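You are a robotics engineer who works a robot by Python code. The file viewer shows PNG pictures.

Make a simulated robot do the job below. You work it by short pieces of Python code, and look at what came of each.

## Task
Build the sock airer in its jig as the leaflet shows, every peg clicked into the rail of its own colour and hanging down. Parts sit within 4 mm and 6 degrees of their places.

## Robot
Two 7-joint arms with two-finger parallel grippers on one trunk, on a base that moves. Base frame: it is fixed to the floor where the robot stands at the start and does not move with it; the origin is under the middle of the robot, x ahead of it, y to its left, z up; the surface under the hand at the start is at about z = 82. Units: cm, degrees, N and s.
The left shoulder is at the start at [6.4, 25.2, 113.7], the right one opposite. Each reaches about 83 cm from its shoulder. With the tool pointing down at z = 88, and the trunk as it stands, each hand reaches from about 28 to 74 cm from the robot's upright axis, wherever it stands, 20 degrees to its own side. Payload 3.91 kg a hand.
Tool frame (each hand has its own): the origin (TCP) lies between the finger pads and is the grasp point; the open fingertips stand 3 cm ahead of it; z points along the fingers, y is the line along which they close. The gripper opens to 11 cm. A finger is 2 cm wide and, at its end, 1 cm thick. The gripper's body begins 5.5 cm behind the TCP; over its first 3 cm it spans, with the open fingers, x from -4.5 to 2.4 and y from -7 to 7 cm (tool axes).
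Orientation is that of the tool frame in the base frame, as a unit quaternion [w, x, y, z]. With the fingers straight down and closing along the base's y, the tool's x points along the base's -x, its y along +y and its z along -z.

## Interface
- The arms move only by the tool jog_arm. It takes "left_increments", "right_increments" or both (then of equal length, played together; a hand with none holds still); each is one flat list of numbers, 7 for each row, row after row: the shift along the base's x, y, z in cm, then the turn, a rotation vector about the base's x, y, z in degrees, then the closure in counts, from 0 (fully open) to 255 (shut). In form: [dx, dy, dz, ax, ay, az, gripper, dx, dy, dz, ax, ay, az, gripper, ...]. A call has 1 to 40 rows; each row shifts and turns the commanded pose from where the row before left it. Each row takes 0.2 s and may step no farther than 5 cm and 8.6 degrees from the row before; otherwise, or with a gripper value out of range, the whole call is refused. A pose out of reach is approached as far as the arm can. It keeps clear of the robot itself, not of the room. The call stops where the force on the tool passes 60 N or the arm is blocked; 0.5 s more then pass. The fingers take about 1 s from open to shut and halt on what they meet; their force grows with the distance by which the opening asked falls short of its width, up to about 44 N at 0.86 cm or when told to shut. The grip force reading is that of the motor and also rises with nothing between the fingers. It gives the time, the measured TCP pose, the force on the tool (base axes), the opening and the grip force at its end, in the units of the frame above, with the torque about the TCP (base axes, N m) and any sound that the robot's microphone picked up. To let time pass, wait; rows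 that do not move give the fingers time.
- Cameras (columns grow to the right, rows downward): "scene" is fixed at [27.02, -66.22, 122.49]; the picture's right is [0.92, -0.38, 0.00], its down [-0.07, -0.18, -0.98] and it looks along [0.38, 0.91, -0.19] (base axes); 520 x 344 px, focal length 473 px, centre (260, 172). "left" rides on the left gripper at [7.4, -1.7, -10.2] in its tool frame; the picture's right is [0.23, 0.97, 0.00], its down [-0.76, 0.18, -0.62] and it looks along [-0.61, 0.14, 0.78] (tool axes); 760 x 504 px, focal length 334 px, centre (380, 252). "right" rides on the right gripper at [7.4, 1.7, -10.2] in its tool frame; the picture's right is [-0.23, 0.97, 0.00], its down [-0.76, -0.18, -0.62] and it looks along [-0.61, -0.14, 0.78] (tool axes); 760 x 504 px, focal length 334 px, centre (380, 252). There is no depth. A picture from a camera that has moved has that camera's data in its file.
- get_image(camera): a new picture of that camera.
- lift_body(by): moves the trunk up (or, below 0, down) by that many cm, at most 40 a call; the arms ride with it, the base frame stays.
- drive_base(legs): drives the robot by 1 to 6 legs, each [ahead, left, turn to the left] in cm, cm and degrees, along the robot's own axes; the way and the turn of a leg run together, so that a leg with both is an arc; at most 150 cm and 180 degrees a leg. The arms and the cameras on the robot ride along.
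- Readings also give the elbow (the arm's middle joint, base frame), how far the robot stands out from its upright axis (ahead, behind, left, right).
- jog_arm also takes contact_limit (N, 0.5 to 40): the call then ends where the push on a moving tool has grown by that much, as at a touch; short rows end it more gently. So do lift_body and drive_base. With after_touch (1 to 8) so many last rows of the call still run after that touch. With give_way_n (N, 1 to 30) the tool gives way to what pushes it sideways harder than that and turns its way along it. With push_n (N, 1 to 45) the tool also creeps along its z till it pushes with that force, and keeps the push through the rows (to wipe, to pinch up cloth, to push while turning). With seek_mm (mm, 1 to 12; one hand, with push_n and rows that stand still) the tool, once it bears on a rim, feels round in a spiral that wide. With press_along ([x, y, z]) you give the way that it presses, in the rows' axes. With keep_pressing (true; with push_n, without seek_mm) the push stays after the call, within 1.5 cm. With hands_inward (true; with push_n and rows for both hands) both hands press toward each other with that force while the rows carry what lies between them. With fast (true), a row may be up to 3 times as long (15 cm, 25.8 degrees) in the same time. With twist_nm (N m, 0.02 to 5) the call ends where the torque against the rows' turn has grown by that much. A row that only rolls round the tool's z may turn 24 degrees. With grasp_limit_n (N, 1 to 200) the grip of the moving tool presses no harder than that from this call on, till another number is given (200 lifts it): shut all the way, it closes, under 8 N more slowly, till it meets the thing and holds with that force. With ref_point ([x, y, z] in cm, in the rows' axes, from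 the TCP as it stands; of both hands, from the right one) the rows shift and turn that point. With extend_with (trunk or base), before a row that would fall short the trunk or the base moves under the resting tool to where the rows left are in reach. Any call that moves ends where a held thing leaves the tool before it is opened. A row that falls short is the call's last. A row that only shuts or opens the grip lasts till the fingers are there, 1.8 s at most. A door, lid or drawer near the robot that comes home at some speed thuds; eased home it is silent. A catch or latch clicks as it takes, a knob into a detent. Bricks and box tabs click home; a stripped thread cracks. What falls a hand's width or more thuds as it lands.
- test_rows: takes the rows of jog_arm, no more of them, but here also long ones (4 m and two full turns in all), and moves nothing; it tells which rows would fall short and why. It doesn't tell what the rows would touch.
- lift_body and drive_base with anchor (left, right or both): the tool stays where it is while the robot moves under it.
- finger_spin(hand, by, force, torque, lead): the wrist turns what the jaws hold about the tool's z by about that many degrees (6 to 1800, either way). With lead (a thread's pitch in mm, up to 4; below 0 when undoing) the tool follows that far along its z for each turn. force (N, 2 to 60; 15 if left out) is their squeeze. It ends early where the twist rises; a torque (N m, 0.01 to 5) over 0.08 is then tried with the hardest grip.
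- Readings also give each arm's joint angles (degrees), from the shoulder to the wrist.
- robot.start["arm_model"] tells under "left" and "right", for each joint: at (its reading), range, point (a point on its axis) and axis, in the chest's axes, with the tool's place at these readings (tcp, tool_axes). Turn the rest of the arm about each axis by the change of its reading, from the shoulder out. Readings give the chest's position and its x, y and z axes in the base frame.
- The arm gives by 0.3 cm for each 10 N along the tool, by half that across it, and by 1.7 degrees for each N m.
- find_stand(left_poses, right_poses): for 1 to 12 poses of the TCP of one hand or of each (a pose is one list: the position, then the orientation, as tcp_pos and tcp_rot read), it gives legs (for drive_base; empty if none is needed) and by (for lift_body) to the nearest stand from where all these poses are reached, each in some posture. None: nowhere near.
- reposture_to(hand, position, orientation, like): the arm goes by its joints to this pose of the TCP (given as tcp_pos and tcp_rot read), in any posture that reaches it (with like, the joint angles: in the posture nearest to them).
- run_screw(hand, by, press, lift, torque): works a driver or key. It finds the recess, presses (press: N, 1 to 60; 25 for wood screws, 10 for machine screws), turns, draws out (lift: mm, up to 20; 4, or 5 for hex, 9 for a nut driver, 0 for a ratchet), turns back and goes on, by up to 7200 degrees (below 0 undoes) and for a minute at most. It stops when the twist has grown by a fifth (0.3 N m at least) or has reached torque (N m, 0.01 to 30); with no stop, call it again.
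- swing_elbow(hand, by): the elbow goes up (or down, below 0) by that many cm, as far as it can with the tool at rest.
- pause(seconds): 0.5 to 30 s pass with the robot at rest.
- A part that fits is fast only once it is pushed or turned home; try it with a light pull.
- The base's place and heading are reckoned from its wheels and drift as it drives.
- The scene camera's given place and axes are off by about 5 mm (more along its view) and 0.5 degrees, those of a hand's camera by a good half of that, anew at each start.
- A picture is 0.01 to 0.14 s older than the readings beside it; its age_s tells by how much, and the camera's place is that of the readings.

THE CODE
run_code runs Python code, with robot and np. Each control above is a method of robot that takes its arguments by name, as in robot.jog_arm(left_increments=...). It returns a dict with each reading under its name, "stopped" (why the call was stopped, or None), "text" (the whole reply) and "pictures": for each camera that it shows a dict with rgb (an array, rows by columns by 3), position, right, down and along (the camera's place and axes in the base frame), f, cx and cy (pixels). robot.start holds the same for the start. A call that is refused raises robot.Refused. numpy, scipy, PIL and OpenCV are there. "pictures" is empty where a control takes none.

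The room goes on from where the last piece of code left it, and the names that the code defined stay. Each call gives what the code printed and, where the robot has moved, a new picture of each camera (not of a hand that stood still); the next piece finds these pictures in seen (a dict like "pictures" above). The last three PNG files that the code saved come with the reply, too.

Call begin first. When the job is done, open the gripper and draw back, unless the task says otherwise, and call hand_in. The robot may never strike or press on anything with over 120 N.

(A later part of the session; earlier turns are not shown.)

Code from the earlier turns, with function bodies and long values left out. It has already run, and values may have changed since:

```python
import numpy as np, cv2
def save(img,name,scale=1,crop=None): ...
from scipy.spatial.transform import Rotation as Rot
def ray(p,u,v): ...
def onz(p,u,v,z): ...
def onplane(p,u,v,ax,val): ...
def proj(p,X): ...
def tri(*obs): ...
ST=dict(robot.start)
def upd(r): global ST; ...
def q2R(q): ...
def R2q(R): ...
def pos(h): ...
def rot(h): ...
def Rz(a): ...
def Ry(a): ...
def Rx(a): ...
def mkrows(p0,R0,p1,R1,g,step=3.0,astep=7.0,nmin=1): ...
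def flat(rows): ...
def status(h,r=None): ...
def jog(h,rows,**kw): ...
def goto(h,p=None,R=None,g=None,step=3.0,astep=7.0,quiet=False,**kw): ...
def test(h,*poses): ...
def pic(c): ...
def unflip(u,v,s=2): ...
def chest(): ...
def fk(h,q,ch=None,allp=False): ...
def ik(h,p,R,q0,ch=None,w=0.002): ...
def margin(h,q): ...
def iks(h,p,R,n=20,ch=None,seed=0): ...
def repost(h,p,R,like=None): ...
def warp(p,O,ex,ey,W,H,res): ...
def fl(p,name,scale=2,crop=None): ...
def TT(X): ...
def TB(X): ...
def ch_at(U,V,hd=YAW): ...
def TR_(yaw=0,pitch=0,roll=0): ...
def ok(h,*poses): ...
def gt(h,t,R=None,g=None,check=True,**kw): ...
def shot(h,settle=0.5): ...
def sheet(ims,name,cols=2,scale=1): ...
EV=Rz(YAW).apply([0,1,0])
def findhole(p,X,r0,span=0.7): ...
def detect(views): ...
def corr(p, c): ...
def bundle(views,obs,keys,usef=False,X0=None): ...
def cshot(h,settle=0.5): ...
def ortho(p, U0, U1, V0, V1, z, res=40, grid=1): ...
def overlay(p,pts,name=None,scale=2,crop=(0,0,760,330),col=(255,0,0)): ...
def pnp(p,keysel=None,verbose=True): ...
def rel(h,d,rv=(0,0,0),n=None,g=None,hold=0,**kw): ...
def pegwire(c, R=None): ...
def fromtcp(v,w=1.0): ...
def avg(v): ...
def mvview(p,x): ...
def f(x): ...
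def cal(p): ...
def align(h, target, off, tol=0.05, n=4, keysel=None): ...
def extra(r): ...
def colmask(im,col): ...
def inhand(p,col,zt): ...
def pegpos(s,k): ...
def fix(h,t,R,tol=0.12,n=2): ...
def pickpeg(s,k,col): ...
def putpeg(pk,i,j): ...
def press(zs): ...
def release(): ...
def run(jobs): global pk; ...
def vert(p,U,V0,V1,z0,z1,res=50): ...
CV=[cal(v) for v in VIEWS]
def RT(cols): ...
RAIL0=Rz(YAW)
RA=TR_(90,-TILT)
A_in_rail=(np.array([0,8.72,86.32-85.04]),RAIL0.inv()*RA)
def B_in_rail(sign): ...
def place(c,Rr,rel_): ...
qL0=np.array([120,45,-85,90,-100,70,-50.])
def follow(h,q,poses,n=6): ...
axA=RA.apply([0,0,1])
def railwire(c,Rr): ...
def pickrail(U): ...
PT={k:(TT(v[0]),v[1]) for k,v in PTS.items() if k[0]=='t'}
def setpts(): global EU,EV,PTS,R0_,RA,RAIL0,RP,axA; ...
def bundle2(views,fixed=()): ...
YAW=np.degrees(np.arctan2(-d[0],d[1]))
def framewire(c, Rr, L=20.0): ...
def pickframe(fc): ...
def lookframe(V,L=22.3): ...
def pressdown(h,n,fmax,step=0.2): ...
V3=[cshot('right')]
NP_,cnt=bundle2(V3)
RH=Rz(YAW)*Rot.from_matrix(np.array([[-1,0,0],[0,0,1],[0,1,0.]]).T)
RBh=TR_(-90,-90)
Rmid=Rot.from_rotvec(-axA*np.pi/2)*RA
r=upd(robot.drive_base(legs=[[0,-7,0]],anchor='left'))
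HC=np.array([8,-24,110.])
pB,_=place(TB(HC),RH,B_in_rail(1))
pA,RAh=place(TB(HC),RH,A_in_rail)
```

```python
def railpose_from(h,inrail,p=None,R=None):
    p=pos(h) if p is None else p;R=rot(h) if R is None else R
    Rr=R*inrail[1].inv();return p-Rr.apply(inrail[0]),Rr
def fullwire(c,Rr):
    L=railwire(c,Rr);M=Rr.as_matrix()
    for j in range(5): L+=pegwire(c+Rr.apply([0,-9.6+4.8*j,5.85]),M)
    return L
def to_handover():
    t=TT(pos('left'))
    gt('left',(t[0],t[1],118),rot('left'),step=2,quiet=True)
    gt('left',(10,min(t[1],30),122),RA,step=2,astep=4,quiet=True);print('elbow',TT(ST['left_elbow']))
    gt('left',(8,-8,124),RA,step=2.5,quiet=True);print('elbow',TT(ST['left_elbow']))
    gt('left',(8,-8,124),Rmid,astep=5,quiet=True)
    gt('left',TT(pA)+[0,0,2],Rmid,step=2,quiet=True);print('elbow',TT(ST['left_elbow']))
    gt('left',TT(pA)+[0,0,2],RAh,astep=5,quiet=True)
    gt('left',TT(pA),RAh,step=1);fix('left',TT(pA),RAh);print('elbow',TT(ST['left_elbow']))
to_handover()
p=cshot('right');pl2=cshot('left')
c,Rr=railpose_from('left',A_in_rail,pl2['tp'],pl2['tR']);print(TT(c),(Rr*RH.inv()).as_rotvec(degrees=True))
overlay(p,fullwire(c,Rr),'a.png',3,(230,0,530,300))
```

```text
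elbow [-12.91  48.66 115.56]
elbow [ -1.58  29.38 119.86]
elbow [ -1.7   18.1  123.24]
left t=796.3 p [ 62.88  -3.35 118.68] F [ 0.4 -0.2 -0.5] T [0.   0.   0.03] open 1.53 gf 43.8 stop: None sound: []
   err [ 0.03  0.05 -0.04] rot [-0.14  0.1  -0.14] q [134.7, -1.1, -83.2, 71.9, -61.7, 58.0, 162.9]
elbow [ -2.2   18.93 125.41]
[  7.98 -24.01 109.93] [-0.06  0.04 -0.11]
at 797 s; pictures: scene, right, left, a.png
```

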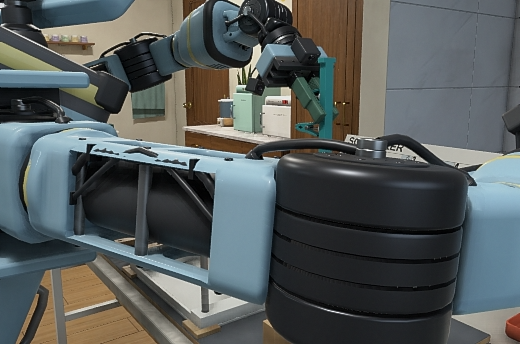

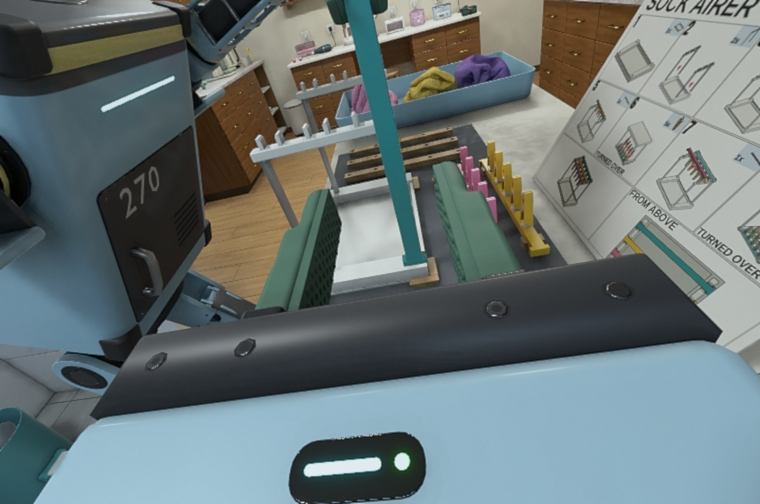

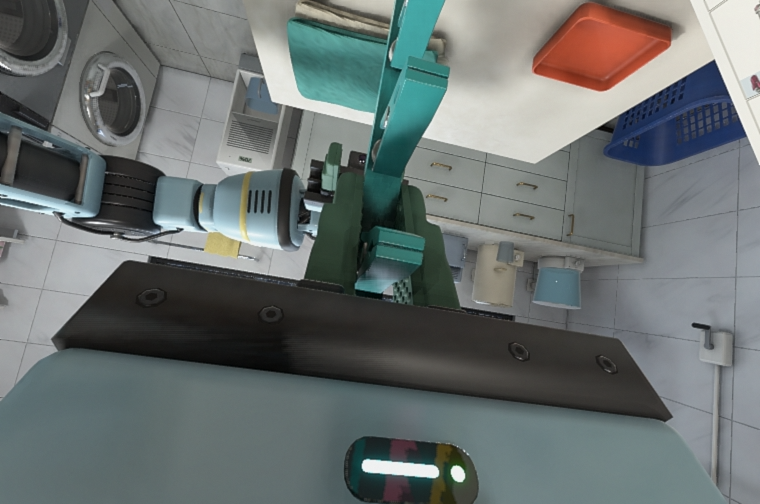

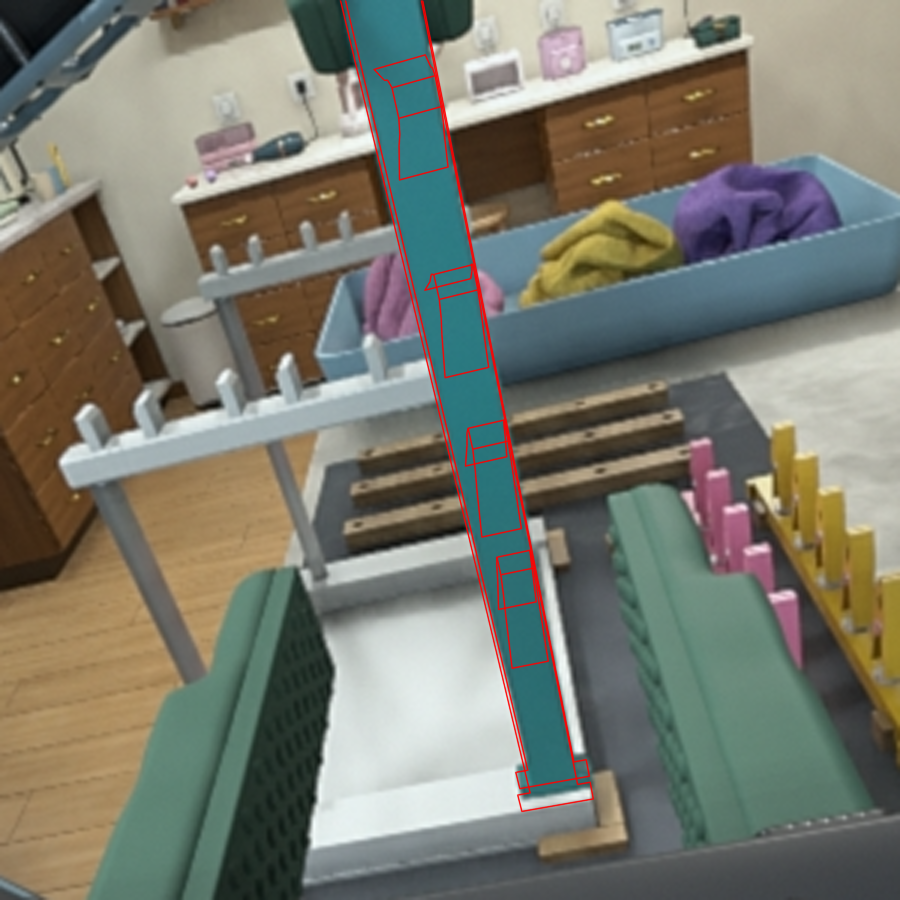

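```python
def approachB():
    tB=TT(pB)+[0,0,0.15]
    r=rel('right',tB-[0,5,0]-TT(pos('right')),n=8,contact_limit=4); assert not r['stopped'],r['text']
    fix('right',tB-[0,5,0],RBh)
    r=rel('right',tB-TT(pos('right')),n=6,contact_limit=4); assert not r['stopped'],r['text']
    fix('right',tB,RBh,tol=0.15)
    p=cshot('right');pl2=cshot('left',0)
    c,Rr=railpose_from('left',A_in_rail,pl2['tp'],pl2['tR']);print('rail',TT(c),(Rr*RH.inv()).as_rotvec(degrees=True),'B',TT(p['tp']),(p['tR']*RBh.inv()).as_rotvec(degrees=True))
    overlay(p,railwire(c,Rr),'a.png',3,(230,0,530,330))
    return p
p=approachB()
```

```text
rail [  7.98 -24.01 109.93] [-0.06  0.04 -0.11] B [  7.91 -26.44 110.26] [-0.   -0.1  -0.25]
at 806 s; pictures: scene, right, a.png
```

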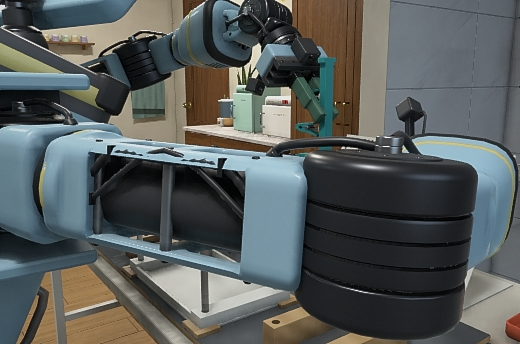

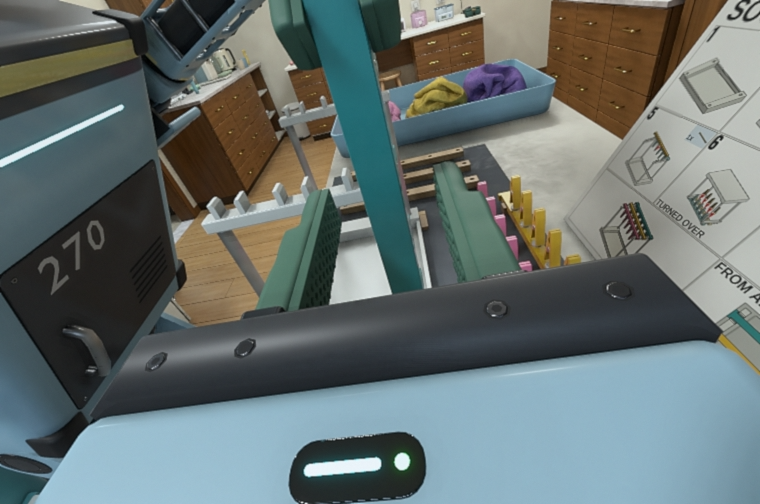

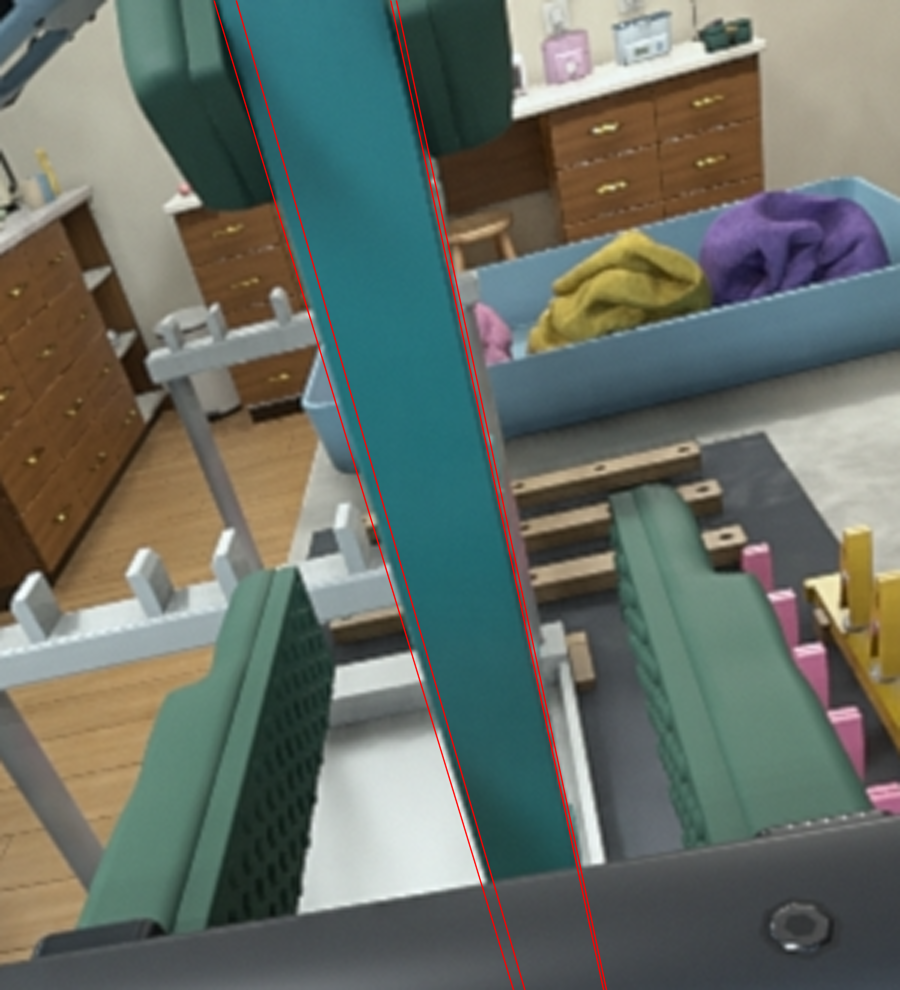

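```python
def swap():
    global B_rel
    r=rel('right',(0,0,0),n=1,g=255,hold=3,grasp_limit_n=200);status('right');status('left')
    assert 1.35<ST['right_opening']<1.75 and ST['right_grip_force']>35
    p=cshot('right');pl2=cshot('left',0)
    c,Rr=railpose_from('left',A_in_rail,pl2['tp'],pl2['tR'])
    B_rel=(Rr.inv().apply(p['tp']-c),Rr.inv()*p['tR']);print('B in rail',B_rel[0],(B_rel[1]*B_in_rail(1)[1].inv()).as_rotvec(degrees=True))
    r=rel('left',(0,0,0),n=1,g=170,hold=3);status('left')
    r=rel('left',-Rz(-YAW).apply(RAh.apply([0,0,1]))*11,n=11,contact_limit=4); assert not r['stopped'],r['text']
    status('right')
    return p,cshot('right')
p0,p1=swap()
sheet([p0['rgb'][:330],p1['rgb'][:330]],'a.png');print('elbow',TT(ST['left_elbow']),ST['left_joint angles'])
```

```text
right t=807.0 p [ 63.79  -7.05 110.22] F [ 0.5 -0.2 -0.1] T [ 0.   -0.03  0.02] open 1.53 gf 44.3 stop: None sound: []
left t=807.0 p [ 62.87  -3.37 118.64] F [-0.1  0.4 -1.3] T [-0.02  0.   -0.01] open 1.53 gf 44.4 stop: None sound: []
B in rail [-0.09  0.3  -2.45] [-0.04  0.37 -0.21]
left t=808.7 p [ 62.87  -3.38 118.64] F [0.5 0.  0.5] T [0.03 0.   0.02] open 3.74 gf 0.2 stop: None sound: []
right t=813.5 p [ 63.78  -7.04 110.2 ] F [ 0.  -0.5 -0.1] T [-0.05 -0.03  0.  ] open 1.53 gf 44.7 stop: None sound: []
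elbow [ -3.88  24.92 128.37] [141.3, 8.9, -79.3, 74.7, -54.6, 66.6, 160.9]
at 814 s; pictures: scene, right, left, a.png
```

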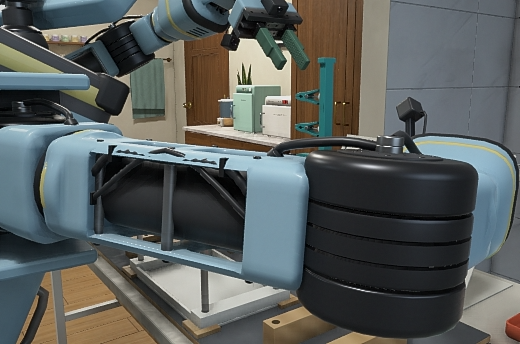

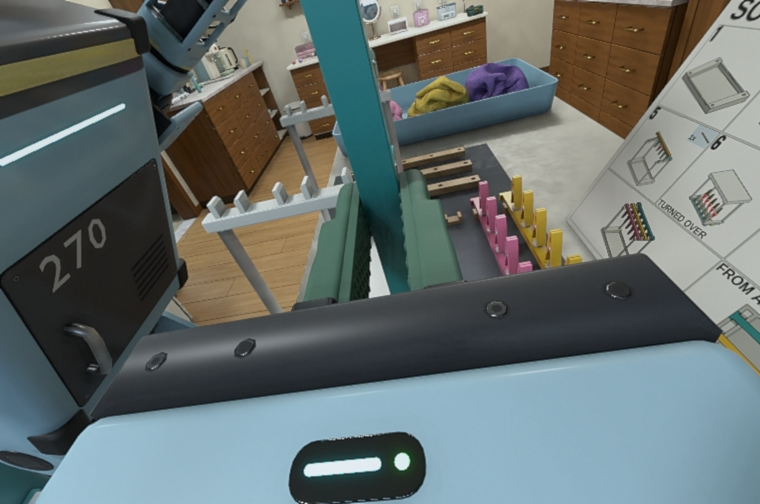

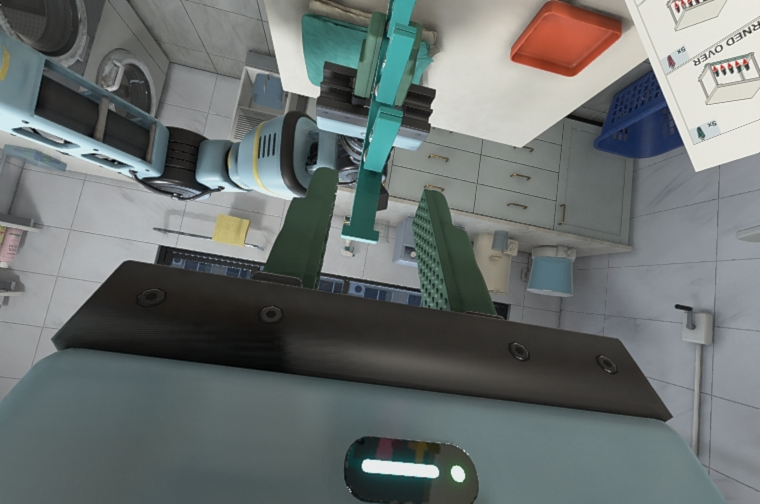

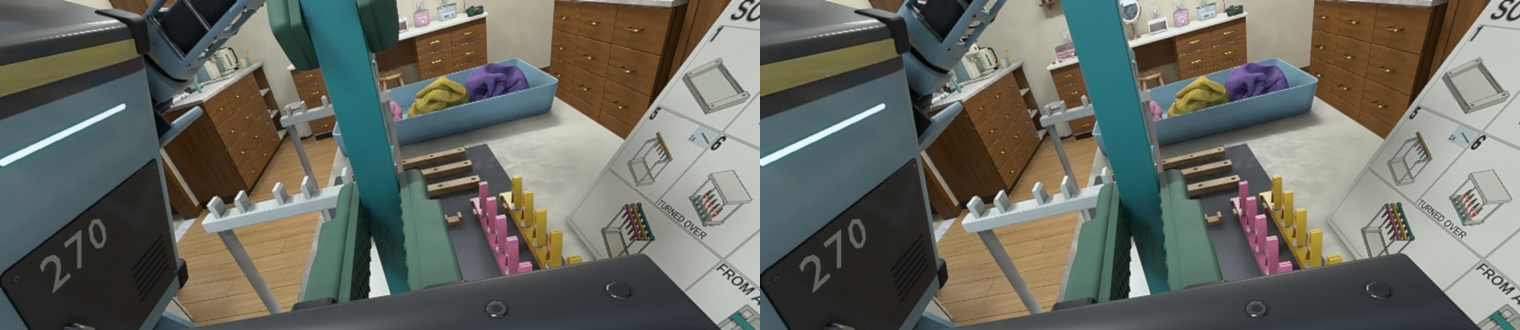

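```python
RB=TR_(-90,0)
def Bpose(U,V,zbelly,dR=None):
    # rail pegs down: n=-Z, a=+V
    Rr=Rz(YAW)*Rot.from_matrix(np.array([[-1,0,0],[0,1,0],[0,0,-1.]]).T)
    if dR is not None: Rr=dR*Rr
    return place(TB([U,V,zbelly]),Rr,B_rel)
def after_swap(U):
    gt('left',(8,4,127),RAh,quiet=True)
    gt('left',(8,14,125),Rmid,quiet=True)
    gt('left',(4,28,117),RA,g=0,quiet=True)
    gt('right',(8,-27,118),TR_(-90,-60),step=2,astep=5,quiet=True)
    gt('right',(7,-24,120),RB,step=2,astep=5,quiet=True)
    p_,R_=Bpose(U,0,116.5);gt('right',TT(p_),R_,step=2,quiet=True)
    p_,R_=Bpose(U,0,109.5);gt('right',TT(p_),R_,step=1,contact_limit=4);fix('right',TT(p_),R_)
    print('elbow',TT(ST['right_elbow']))
B_rel=(np.array([0,B_rel[0][1],B_rel[0][2]]),B_in_rail(1)[1])
after_swap(5.5)
FR=framewire(TB([0,13.5,106.05]),RAIL0,20.43)+framewire(TB([0,-13.5,106.05]),RAIL0,20.43)
def lookrail(name='a.png',crop=(130,0,630,300),scale=3):
    pr=cshot('right');pl=cshot('left',0)
    c,Rr=railpose_from('right',B_rel,pr['tp'],pr['tR']);print('rail',TT(c),'ends',TT(c+Rr.apply([[0,13.5,0],[0,-13.5,0]])))
    overlay(pl,railwire(c,Rr)+FR,name,scale,crop);return pl,c,Rr
pl,c,Rr=lookrail()
```

```text
right t=833.1 p [ 55.07  18.35 112.06] F [ 0.3  0.4 -1.5] T [-0.02 -0.02 -0.01] open 1.53 gf 43.6 stop: None sound: []
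   err [-0.02 -0.07  0.11] rot [ 0.07  0.09 -0.29] q [151.7, 6.2, -103.6, 85.5, -54.6, 85.0, -16.0]
elbow [ -5.65 -28.61 131.79]
rail [  5.48   0.05 109.63] ends [[  5.54  13.55 109.65]
 [  5.42 -13.45 109.62]]
at 834 s; pictures: scene, right, left, a.png
```

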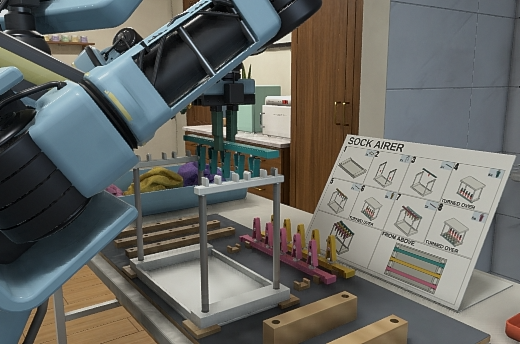

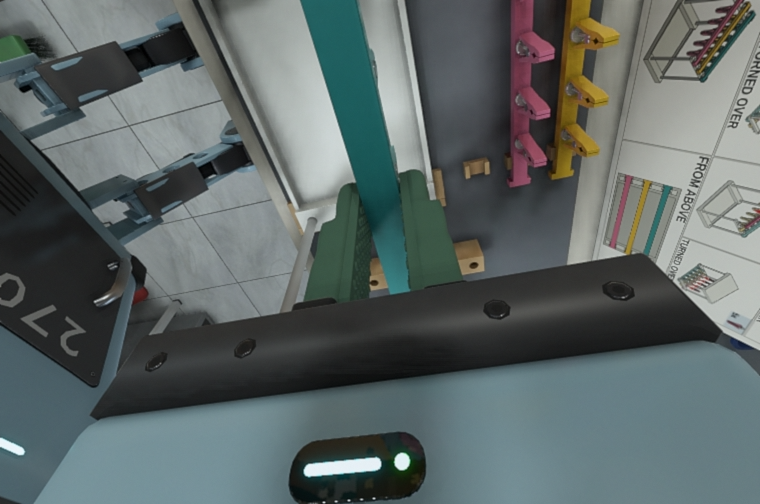

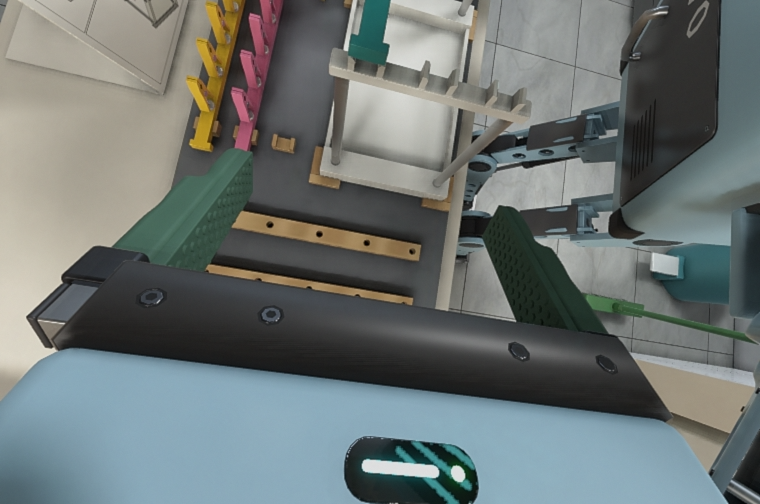

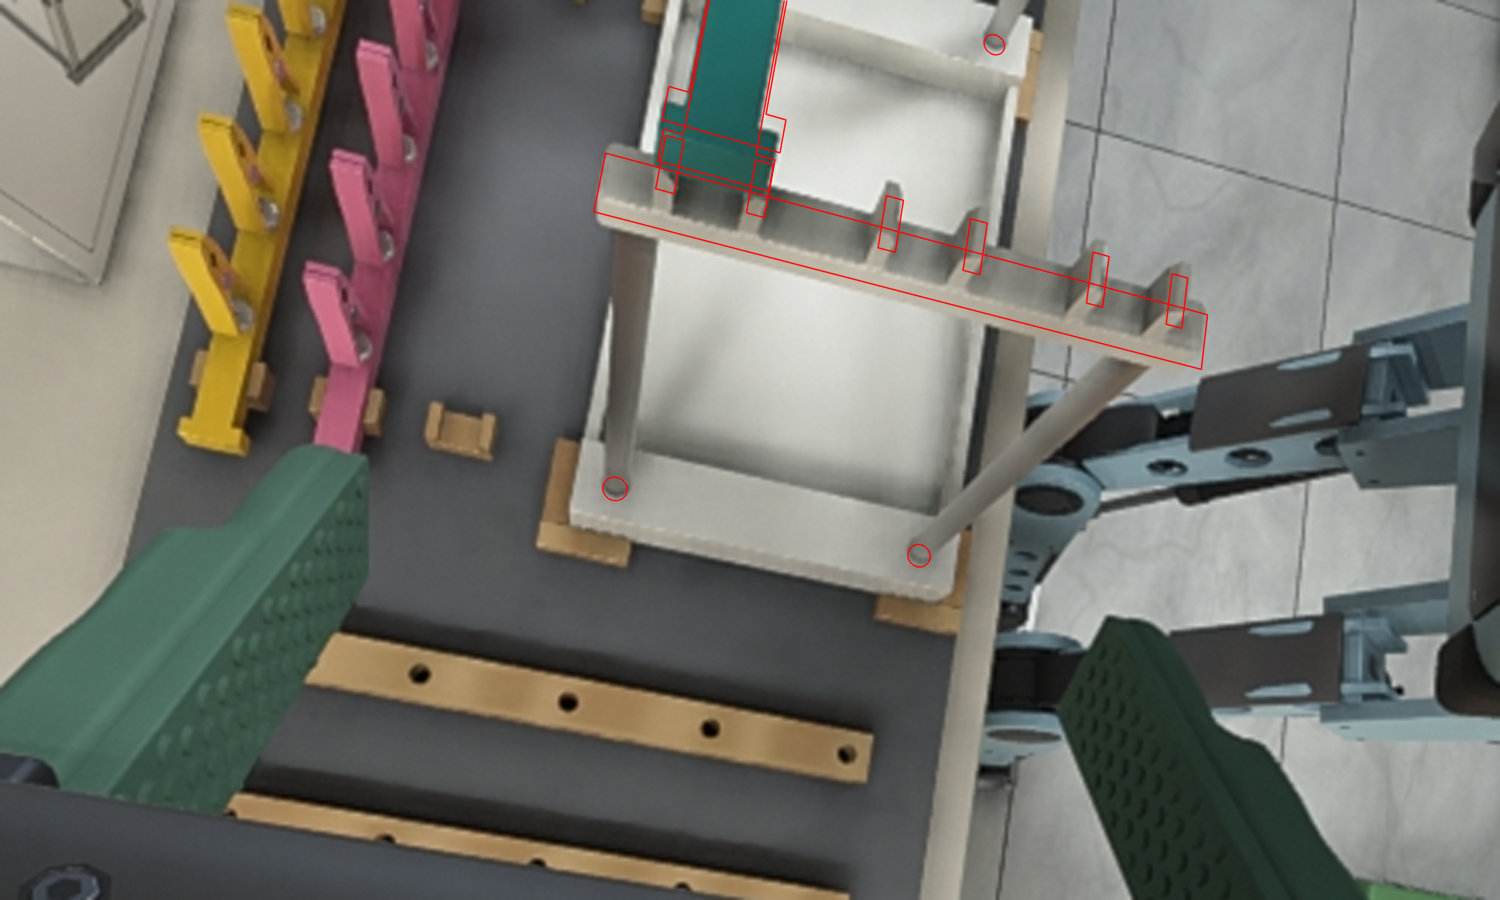

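```python
status('right');status('left')
Q1=pnp(cshot('left'))
gt('left',(4,21,119),TR_(90,-25),step=2,astep=4)
p_=cshot('left');Q2=pnp(p_) or p_
def endview(q,c,Rr,U,name=None,w=45,scale=8):
    u,v=proj(q,TB([U,14.3,(TT(c)[2]+107.3)/2])).round().astype(int)
    x0=int(np.clip(u-w,0,760-2*w));y0=int(np.clip(v-w,0,504-2*w))
    return overlay(q,railwire(c,Rr)+FR[:9],name,scale,(x0,y0,x0+2*w,y0+2*w)),(x0,y0)
pr=cshot('right');c,Rr=railpose_from('right',B_rel,pr['tp'],pr['tR'])
(a,o1),(b,o2)=endview(Q1,c,Rr,5.5),endview(Q2,c,Rr,5.5);print(o1,o2,TT(c))
sheet([a,b],'a.png')
```

```text
right t=833.6 p [ 55.07  18.36 112.08] F [ 0.3  1.4 -1. ] T [-0.02  0.02  0.01] open 1.53 gf 43.9 stop: None sound: []
left t=833.6 p [ 47.38  44.87 116.93] F [ 0.4 -0.1 -0.5] T [0.   0.02 0.  ] open 11.03 gf 0.0 stop: None sound: []
pnp n 4 read [  3.97  27.84 116.93] true [  3.97  28.02 116.77] drot [0.15 0.03 0.01] rms 0.07
left t=835.6 p [ 48.75  38.34 119.03] F [ 0.2 -0.4 -0.2] T [ 0.    0.02 -0.03] open 11.03 gf 0.2 stop: None sound: []
   err [-0.1   0.13  0.03] rot [ 0.09 -0.09  0.05] q [119.2, 52.0, -51.6, 104.0, -62.8, 106.7, -26.5]
pnp n 8 read [  3.88  21.09 119.07] true [  3.86  21.3  118.93] drot [ 0.13  0.04 -0.05] rms 0.05
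(324, 9) (316, 51) [  5.49   0.01 109.62]
at 837 s; pictures: scene, left, a.png
```

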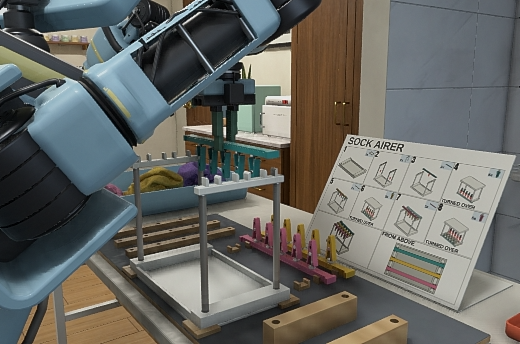

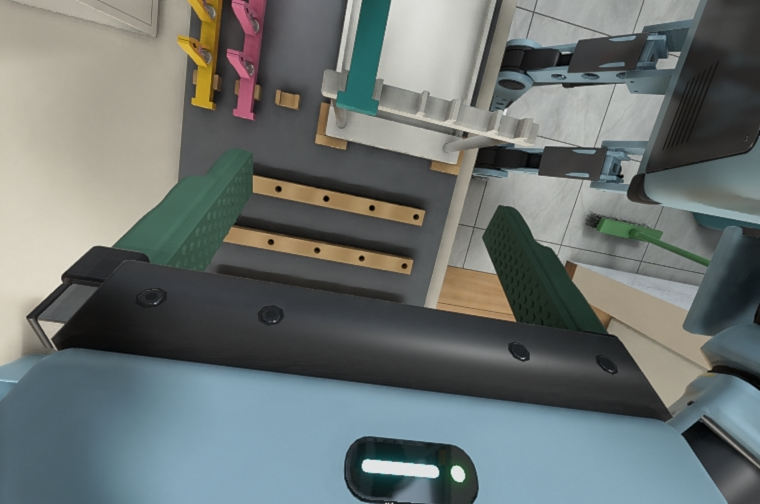

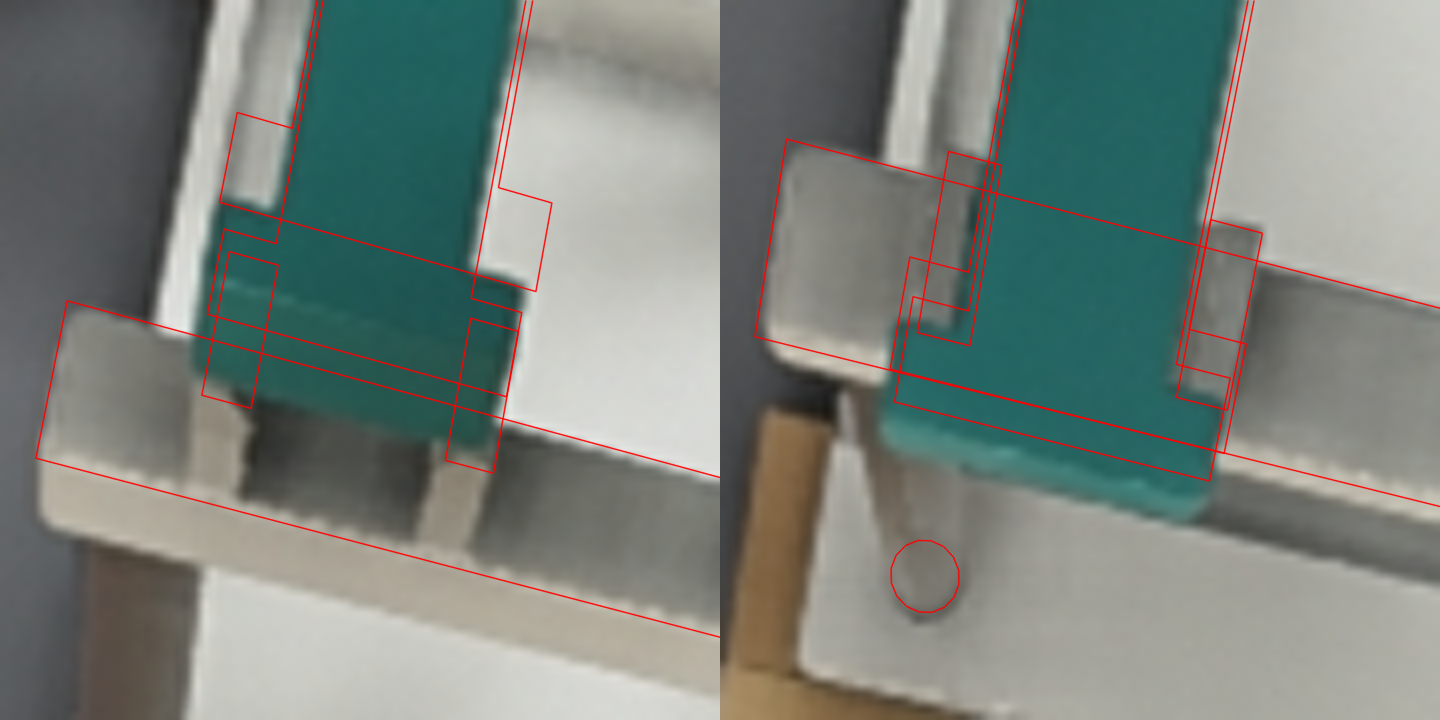

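```python
def px(o,x,y,s=8): return o[0]+(x+0.5)/s,o[1]+(y+0.5)/s
for n,(a1,b1),m in (('inner top +U',((218,200),(173,322)),(-1.22,14.4,-1.2)),('inner top -U',((526,287),(508,400)),(1.22,14.4,-1.2)),('outer bot +U',((191,370),(160,442)),(-1.22,15.15,0)),('outer bot -U',((492,452),(478,526)),(1.22,15.15,0))):
    X_,e=tri((Q1,*px(o1,*a1)),(Q2,*px(o2,*b1)));print(n,TT(X_),e,'model',TT(c+Rr.apply(m)))
# the same corner pattern in the cradle pictures, to check the rail's true length
sheet([ortho(CV[8],11,18,-17,-10,85.04,60),ortho(CV[8],11,18,10,17,85.04,60)],'a.png')
fl(pic('scene'),'b.png',8,(175,125,295,205))
```

```text
inner top +U [  6.83  14.76 110.35] [0.01 0.01] model [  6.78  14.41 110.84]
inner top -U [  4.36  14.7  110.27] [0.01 0.01] model [  4.34  14.42 110.84]
outer bot +U [  6.84  15.41 109.29] [0.01 0.01] model [  6.78  15.16 109.64]
outer bot -U [  4.35  15.46 109.35] [0.01 0.01] model [  4.34  15.17 109.64]
at 837 s; pictures: a.png, b.png
```

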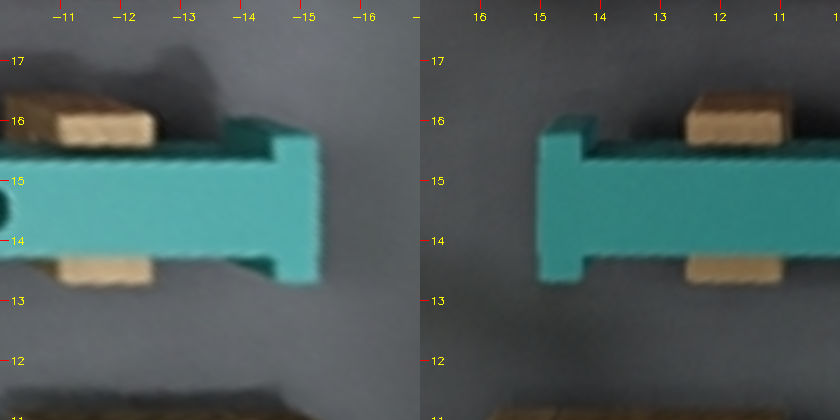

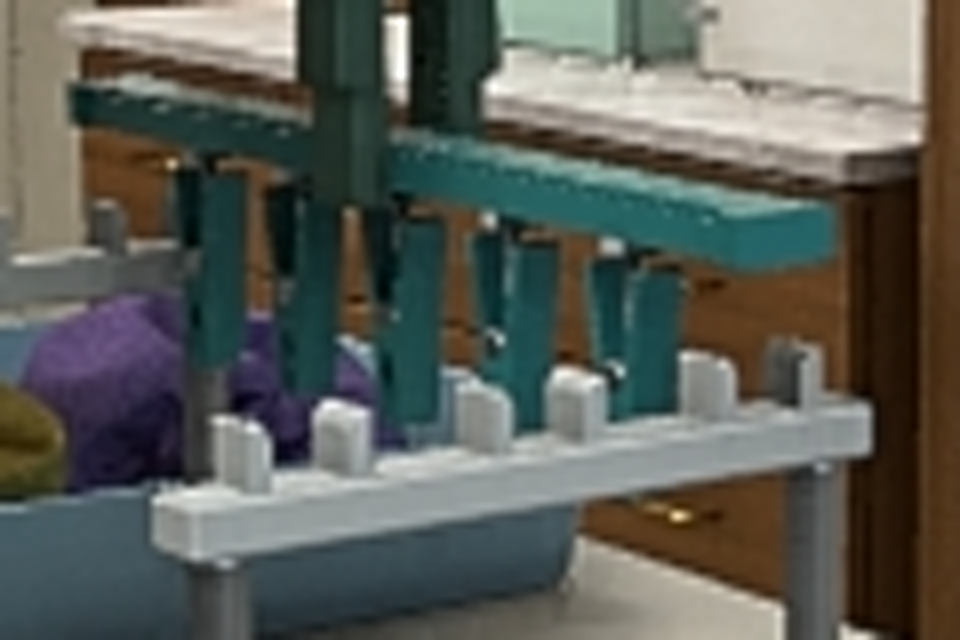

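```python
B_rel=(B_rel[0]+np.array([0.03,-0.29,-0.3]),B_rel[1])
p_,R_=Bpose(5.5,0,107.9)
r=rel('right',TT(p_)-TT(pos('right')),Rz(-YAW).apply((R_*rot('right').inv()).as_rotvec(degrees=True)),n=4,contact_limit=3);print(r['stopped'])
def checkrail(U):
    pr=cshot('right');c,Rr=railpose_from('right',B_rel,pr['tp'],pr['tR']);print('rail',TT(c),'ends',TT(c+Rr.apply([[0,13.5,0],[0,-13.5,0]])))
    p_=cshot('left',0);Q=pnp(p_) or p_
    a,_=endview(Q,c,Rr,U)
    s=dict(pic('scene'))
    u,v=proj(s,TB([U,-14.3,107.5])).round().astype(int)
    b=overlay(s,railwire(c,Rr)+FR[9:],None,12,(u-30,v-30,u+30,v+30))
    sheet([a,b],'a.png')
checkrail(5.5)
```

```text
None
rail [  5.62   0.08 107.97] ends [[  5.62  13.58 107.94]
 [  5.62 -13.42 108.  ]]
pnp n 8 read [  3.88  21.08 119.07] true [  3.86  21.29 118.93] drot [ 0.12  0.05 -0.04] rms 0.05
at 838 s; pictures: scene, right, a.png
```

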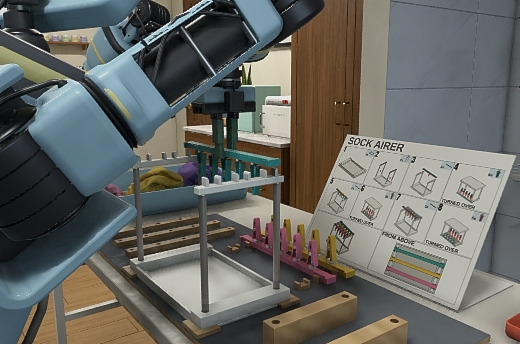

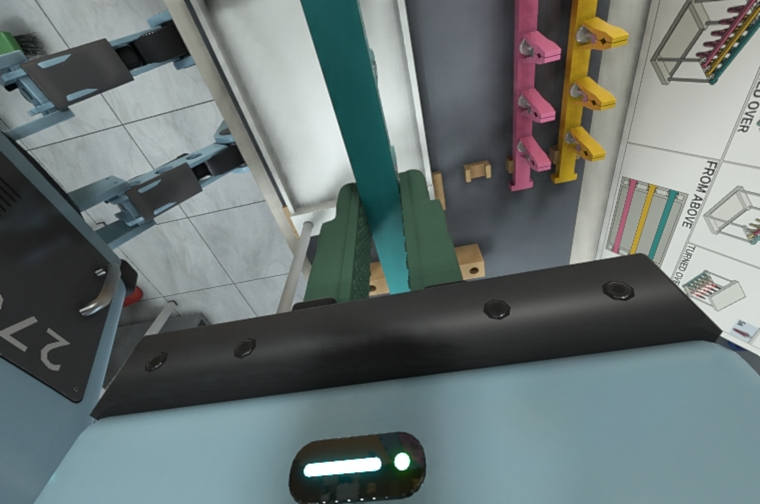

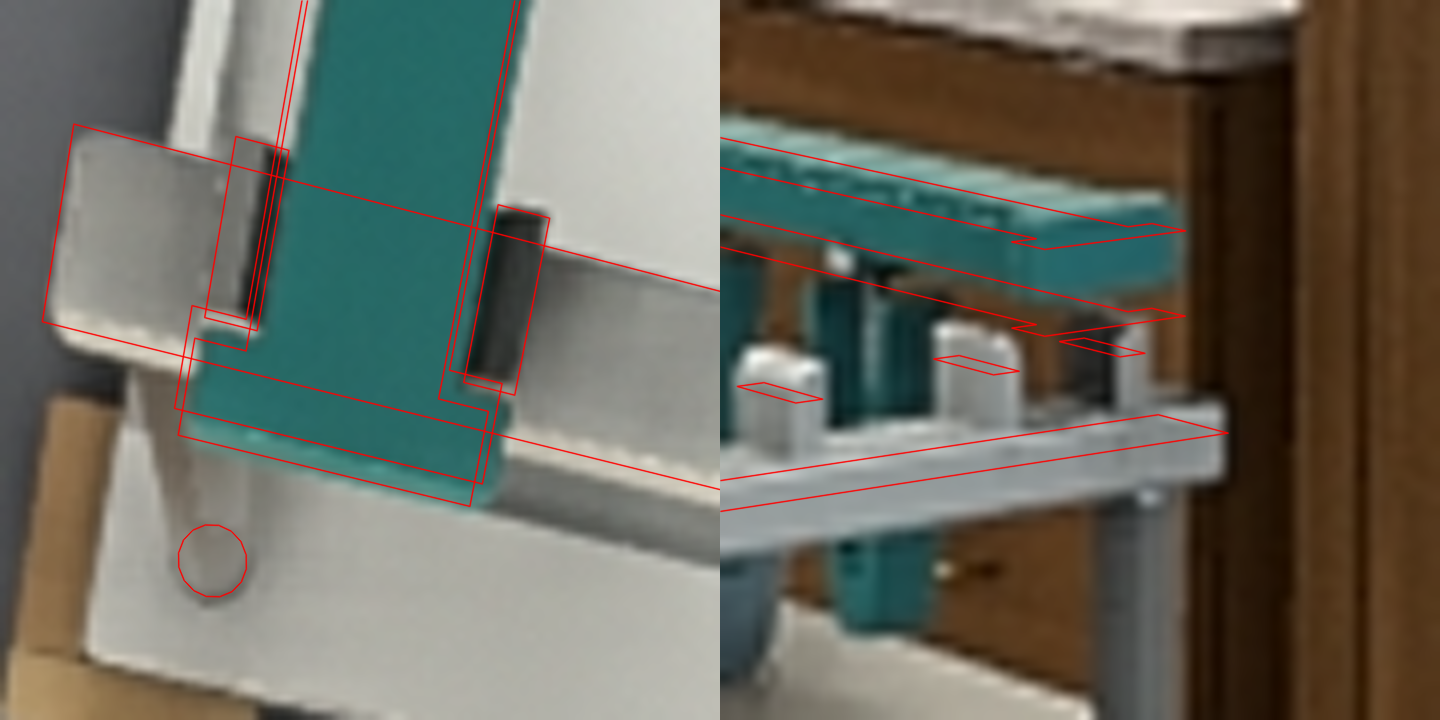

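```python
rel('right',(0.0,-0.15,-0.2),n=2)
s1=pressdown('right',9,9)
checkrail(5.5)
```

```text
[  5.52  -0.15 110.38] [-0.41 -0.42 -1.1 ] [-0.01 -0.02  0.  ] []
   [  5.64  -0.06 110.09] [-0.29  0.07 -0.2 ] [-0.03  0.01  0.  ] []
   [  5.61   0.11 109.94] [ 1.16  0.13 -0.9 ] [-0.02  0.    0.01] []
   [  5.6   -0.01 109.71] [ 0.54 -0.33 -0.4 ] [-0.01 -0.01 -0.02] []
   [  5.51  -0.1  109.32] [ 0.05  0.19 -2.  ] [0.02 0.04 0.  ] []
   [  5.6    0.   109.17] [-0.15  0.65 -0.2 ] [ 0.01 -0.02 -0.01] []
   [  5.51  -0.2  109.06] [-0.39  0.09 -0.5 ] [ 0.06 -0.02 -0.02] []
   [  5.56  -0.08 108.85] [-0.29  0.07  0.6 ] [0.26 0.02 0.01] []
   [  5.54  -0.09 108.84] [-0.23 -0.97  4.9 ] [ 0.15  0.09 -0.07] []
rail [  5.52  -0.05 106.18] ends [[  5.54  13.45 106.25]
 [  5.5  -13.55 106.1 ]]
pnp n 8 read [  3.83  21.13 119.  ] true [  3.8   21.26 118.94] drot [ 0.07  0.06 -0.08] rms 0.05
at 846 s; pictures: scene, right, a.png
```

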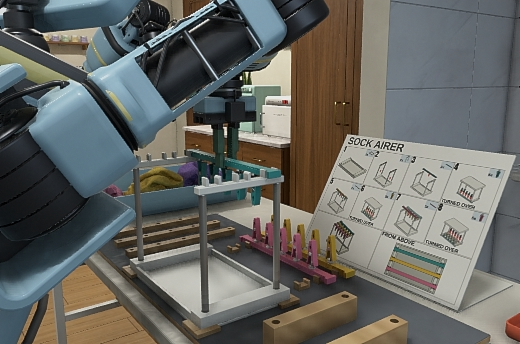

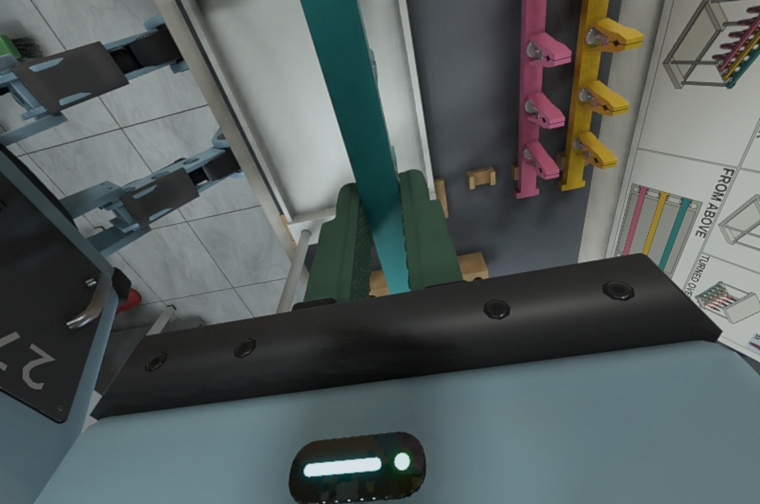

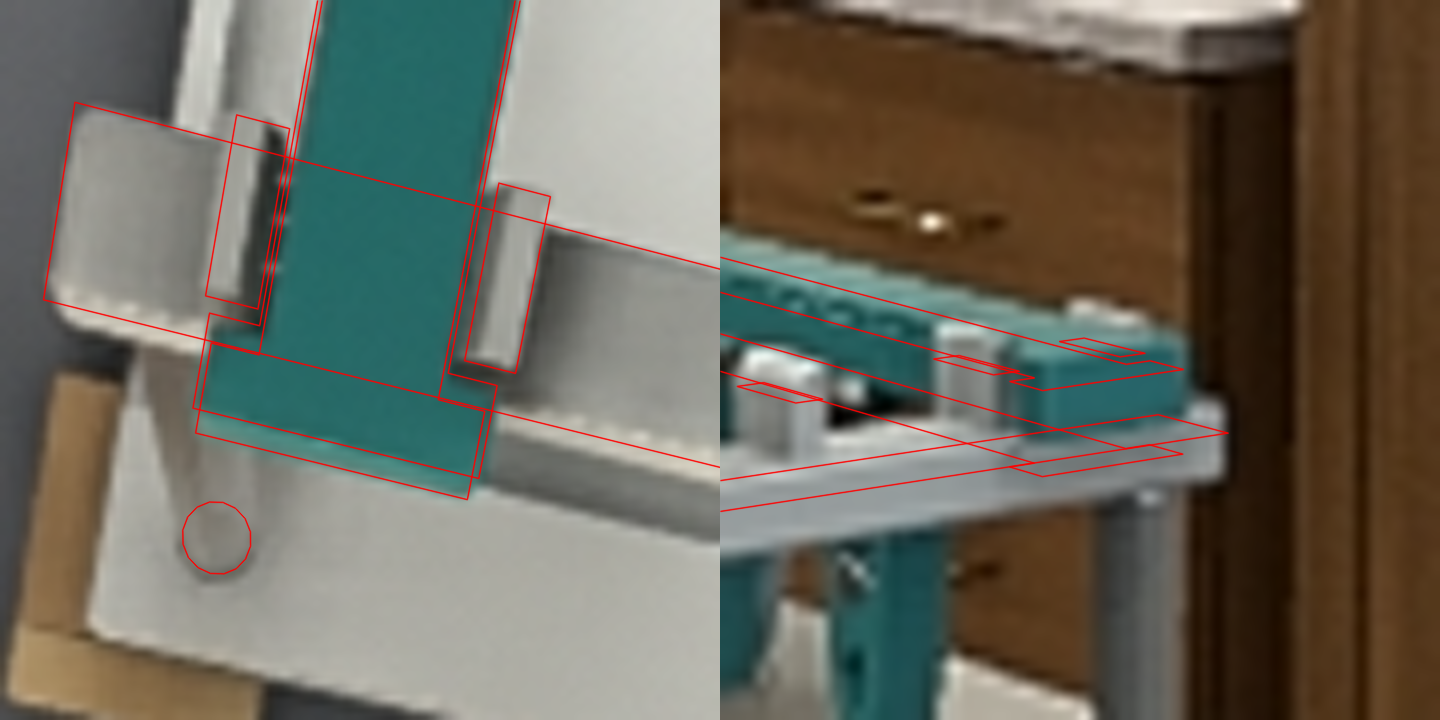

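```python
s1=pressdown('right',7,22)
checkrail(5.5)
```

```text
[  5.52  -0.09 108.84] [0.07 2.04 8.6 ] [ 0.15  0.06 -0.02] []
   [  5.52  -0.08 108.83] [ 0.19 -1.38 13.2 ] [ 0.13  0.09 -0.01] []
   [  5.52  -0.08 108.83] [-0.28 -1.17 17.3 ] [0.08 0.11 0.01] []
   [  5.51  -0.07 108.82] [ 0.93 -0.84 21.2 ] [0.03 0.17 0.  ] []
   [  5.51  -0.07 108.82] [ 1.05 -0.76 24.9 ] [0.02 0.11 0.02] []
rail [  5.47  -0.04 106.09] ends [[  5.48  13.46 106.14]
 [  5.45 -13.54 106.04]]
pnp n 8 read [  3.72  21.13 119.12] true [  3.69  21.26 118.98] drot [ 0.06  0.04 -0.05] rms 0.06
at 850 s; pictures: scene, a.png
```

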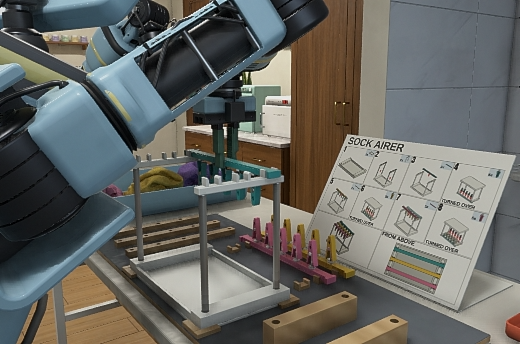

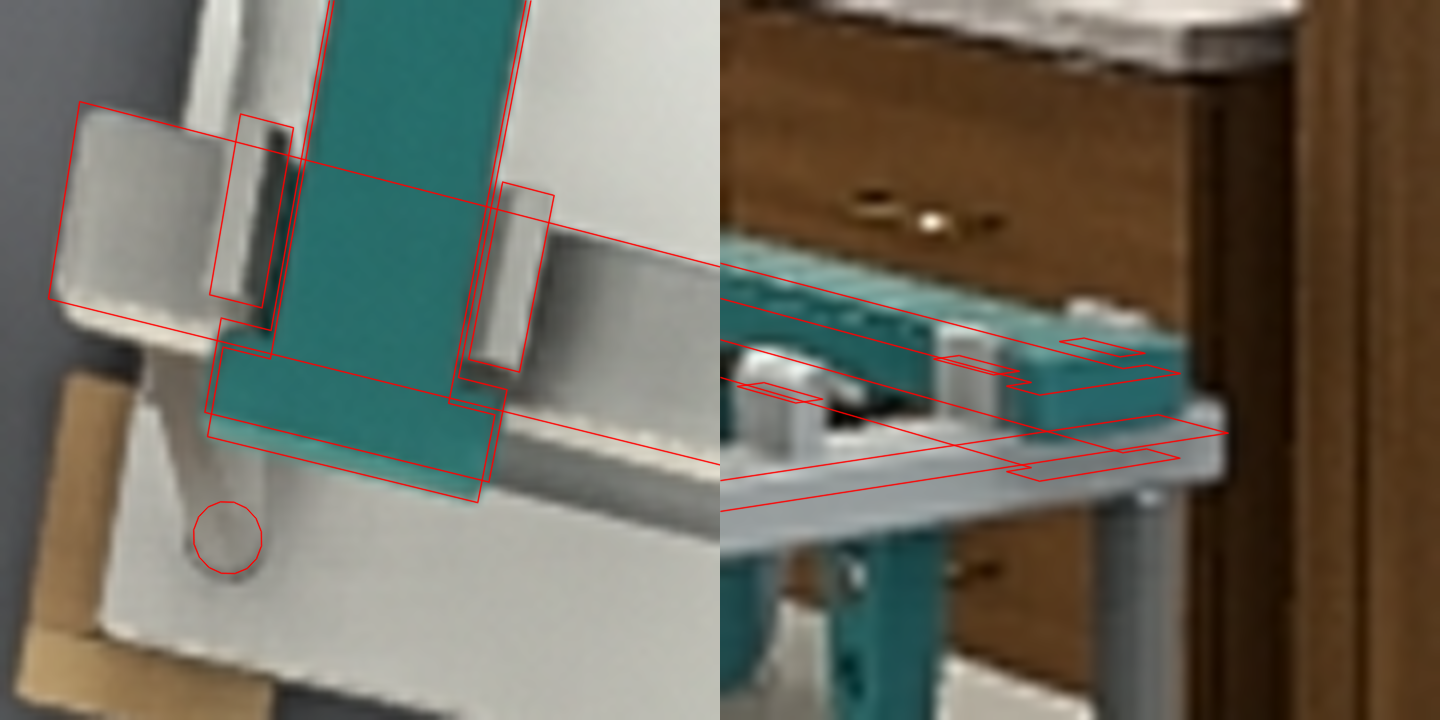

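```python
r=rel('right',(0,0,0.9),n=4,hold=2);print(TT(pos('right')),ST['right_wrist_force'],extra(r))
for i in range(6):
    r=rel('right',(0,0,0.12),n=1,hold=4);F=ST['right_wrist_force'];print(TT(pos('right')),F,ST['right_torque'],extra(r))
    if F[2]<-3 or TT(pos('right'))[2]>109.1: break
checkrail(5.5)
```

```text
[  5.49   0.02 108.9 ] [0.6, -0.4, 7.6] []
[  5.49   0.02 108.9 ] [0.1, 0.5, 5.2] [0.13, 0.06, 0.01] []
[  5.49   0.03 108.9 ] [0.9, 0.1, 2.8] [0.18, 0.08, -0.02] []
[  5.51   0.03 108.93] [-0.1, -1.3, 0.9] [0.13, 0.06, -0.02] []
[  5.48   0.02 109.04] [-0.5, -0.1, -1.5] [0.01, 0.0, 0.0] []
[  5.54   0.17 109.13] [0.0, 0.2, -1.0] [0.0, -0.01, -0.03] []
rail [  5.56   0.14 106.4 ] ends [[  5.55  13.64 106.37]
 [  5.57 -13.36 106.43]]
pnp n 8 read [  3.87  21.22 119.11] true [  3.84  21.3  118.95] drot [ 0.02  0.03 -0.02] rms 0.05
at 857 s; pictures: scene, a.png
```

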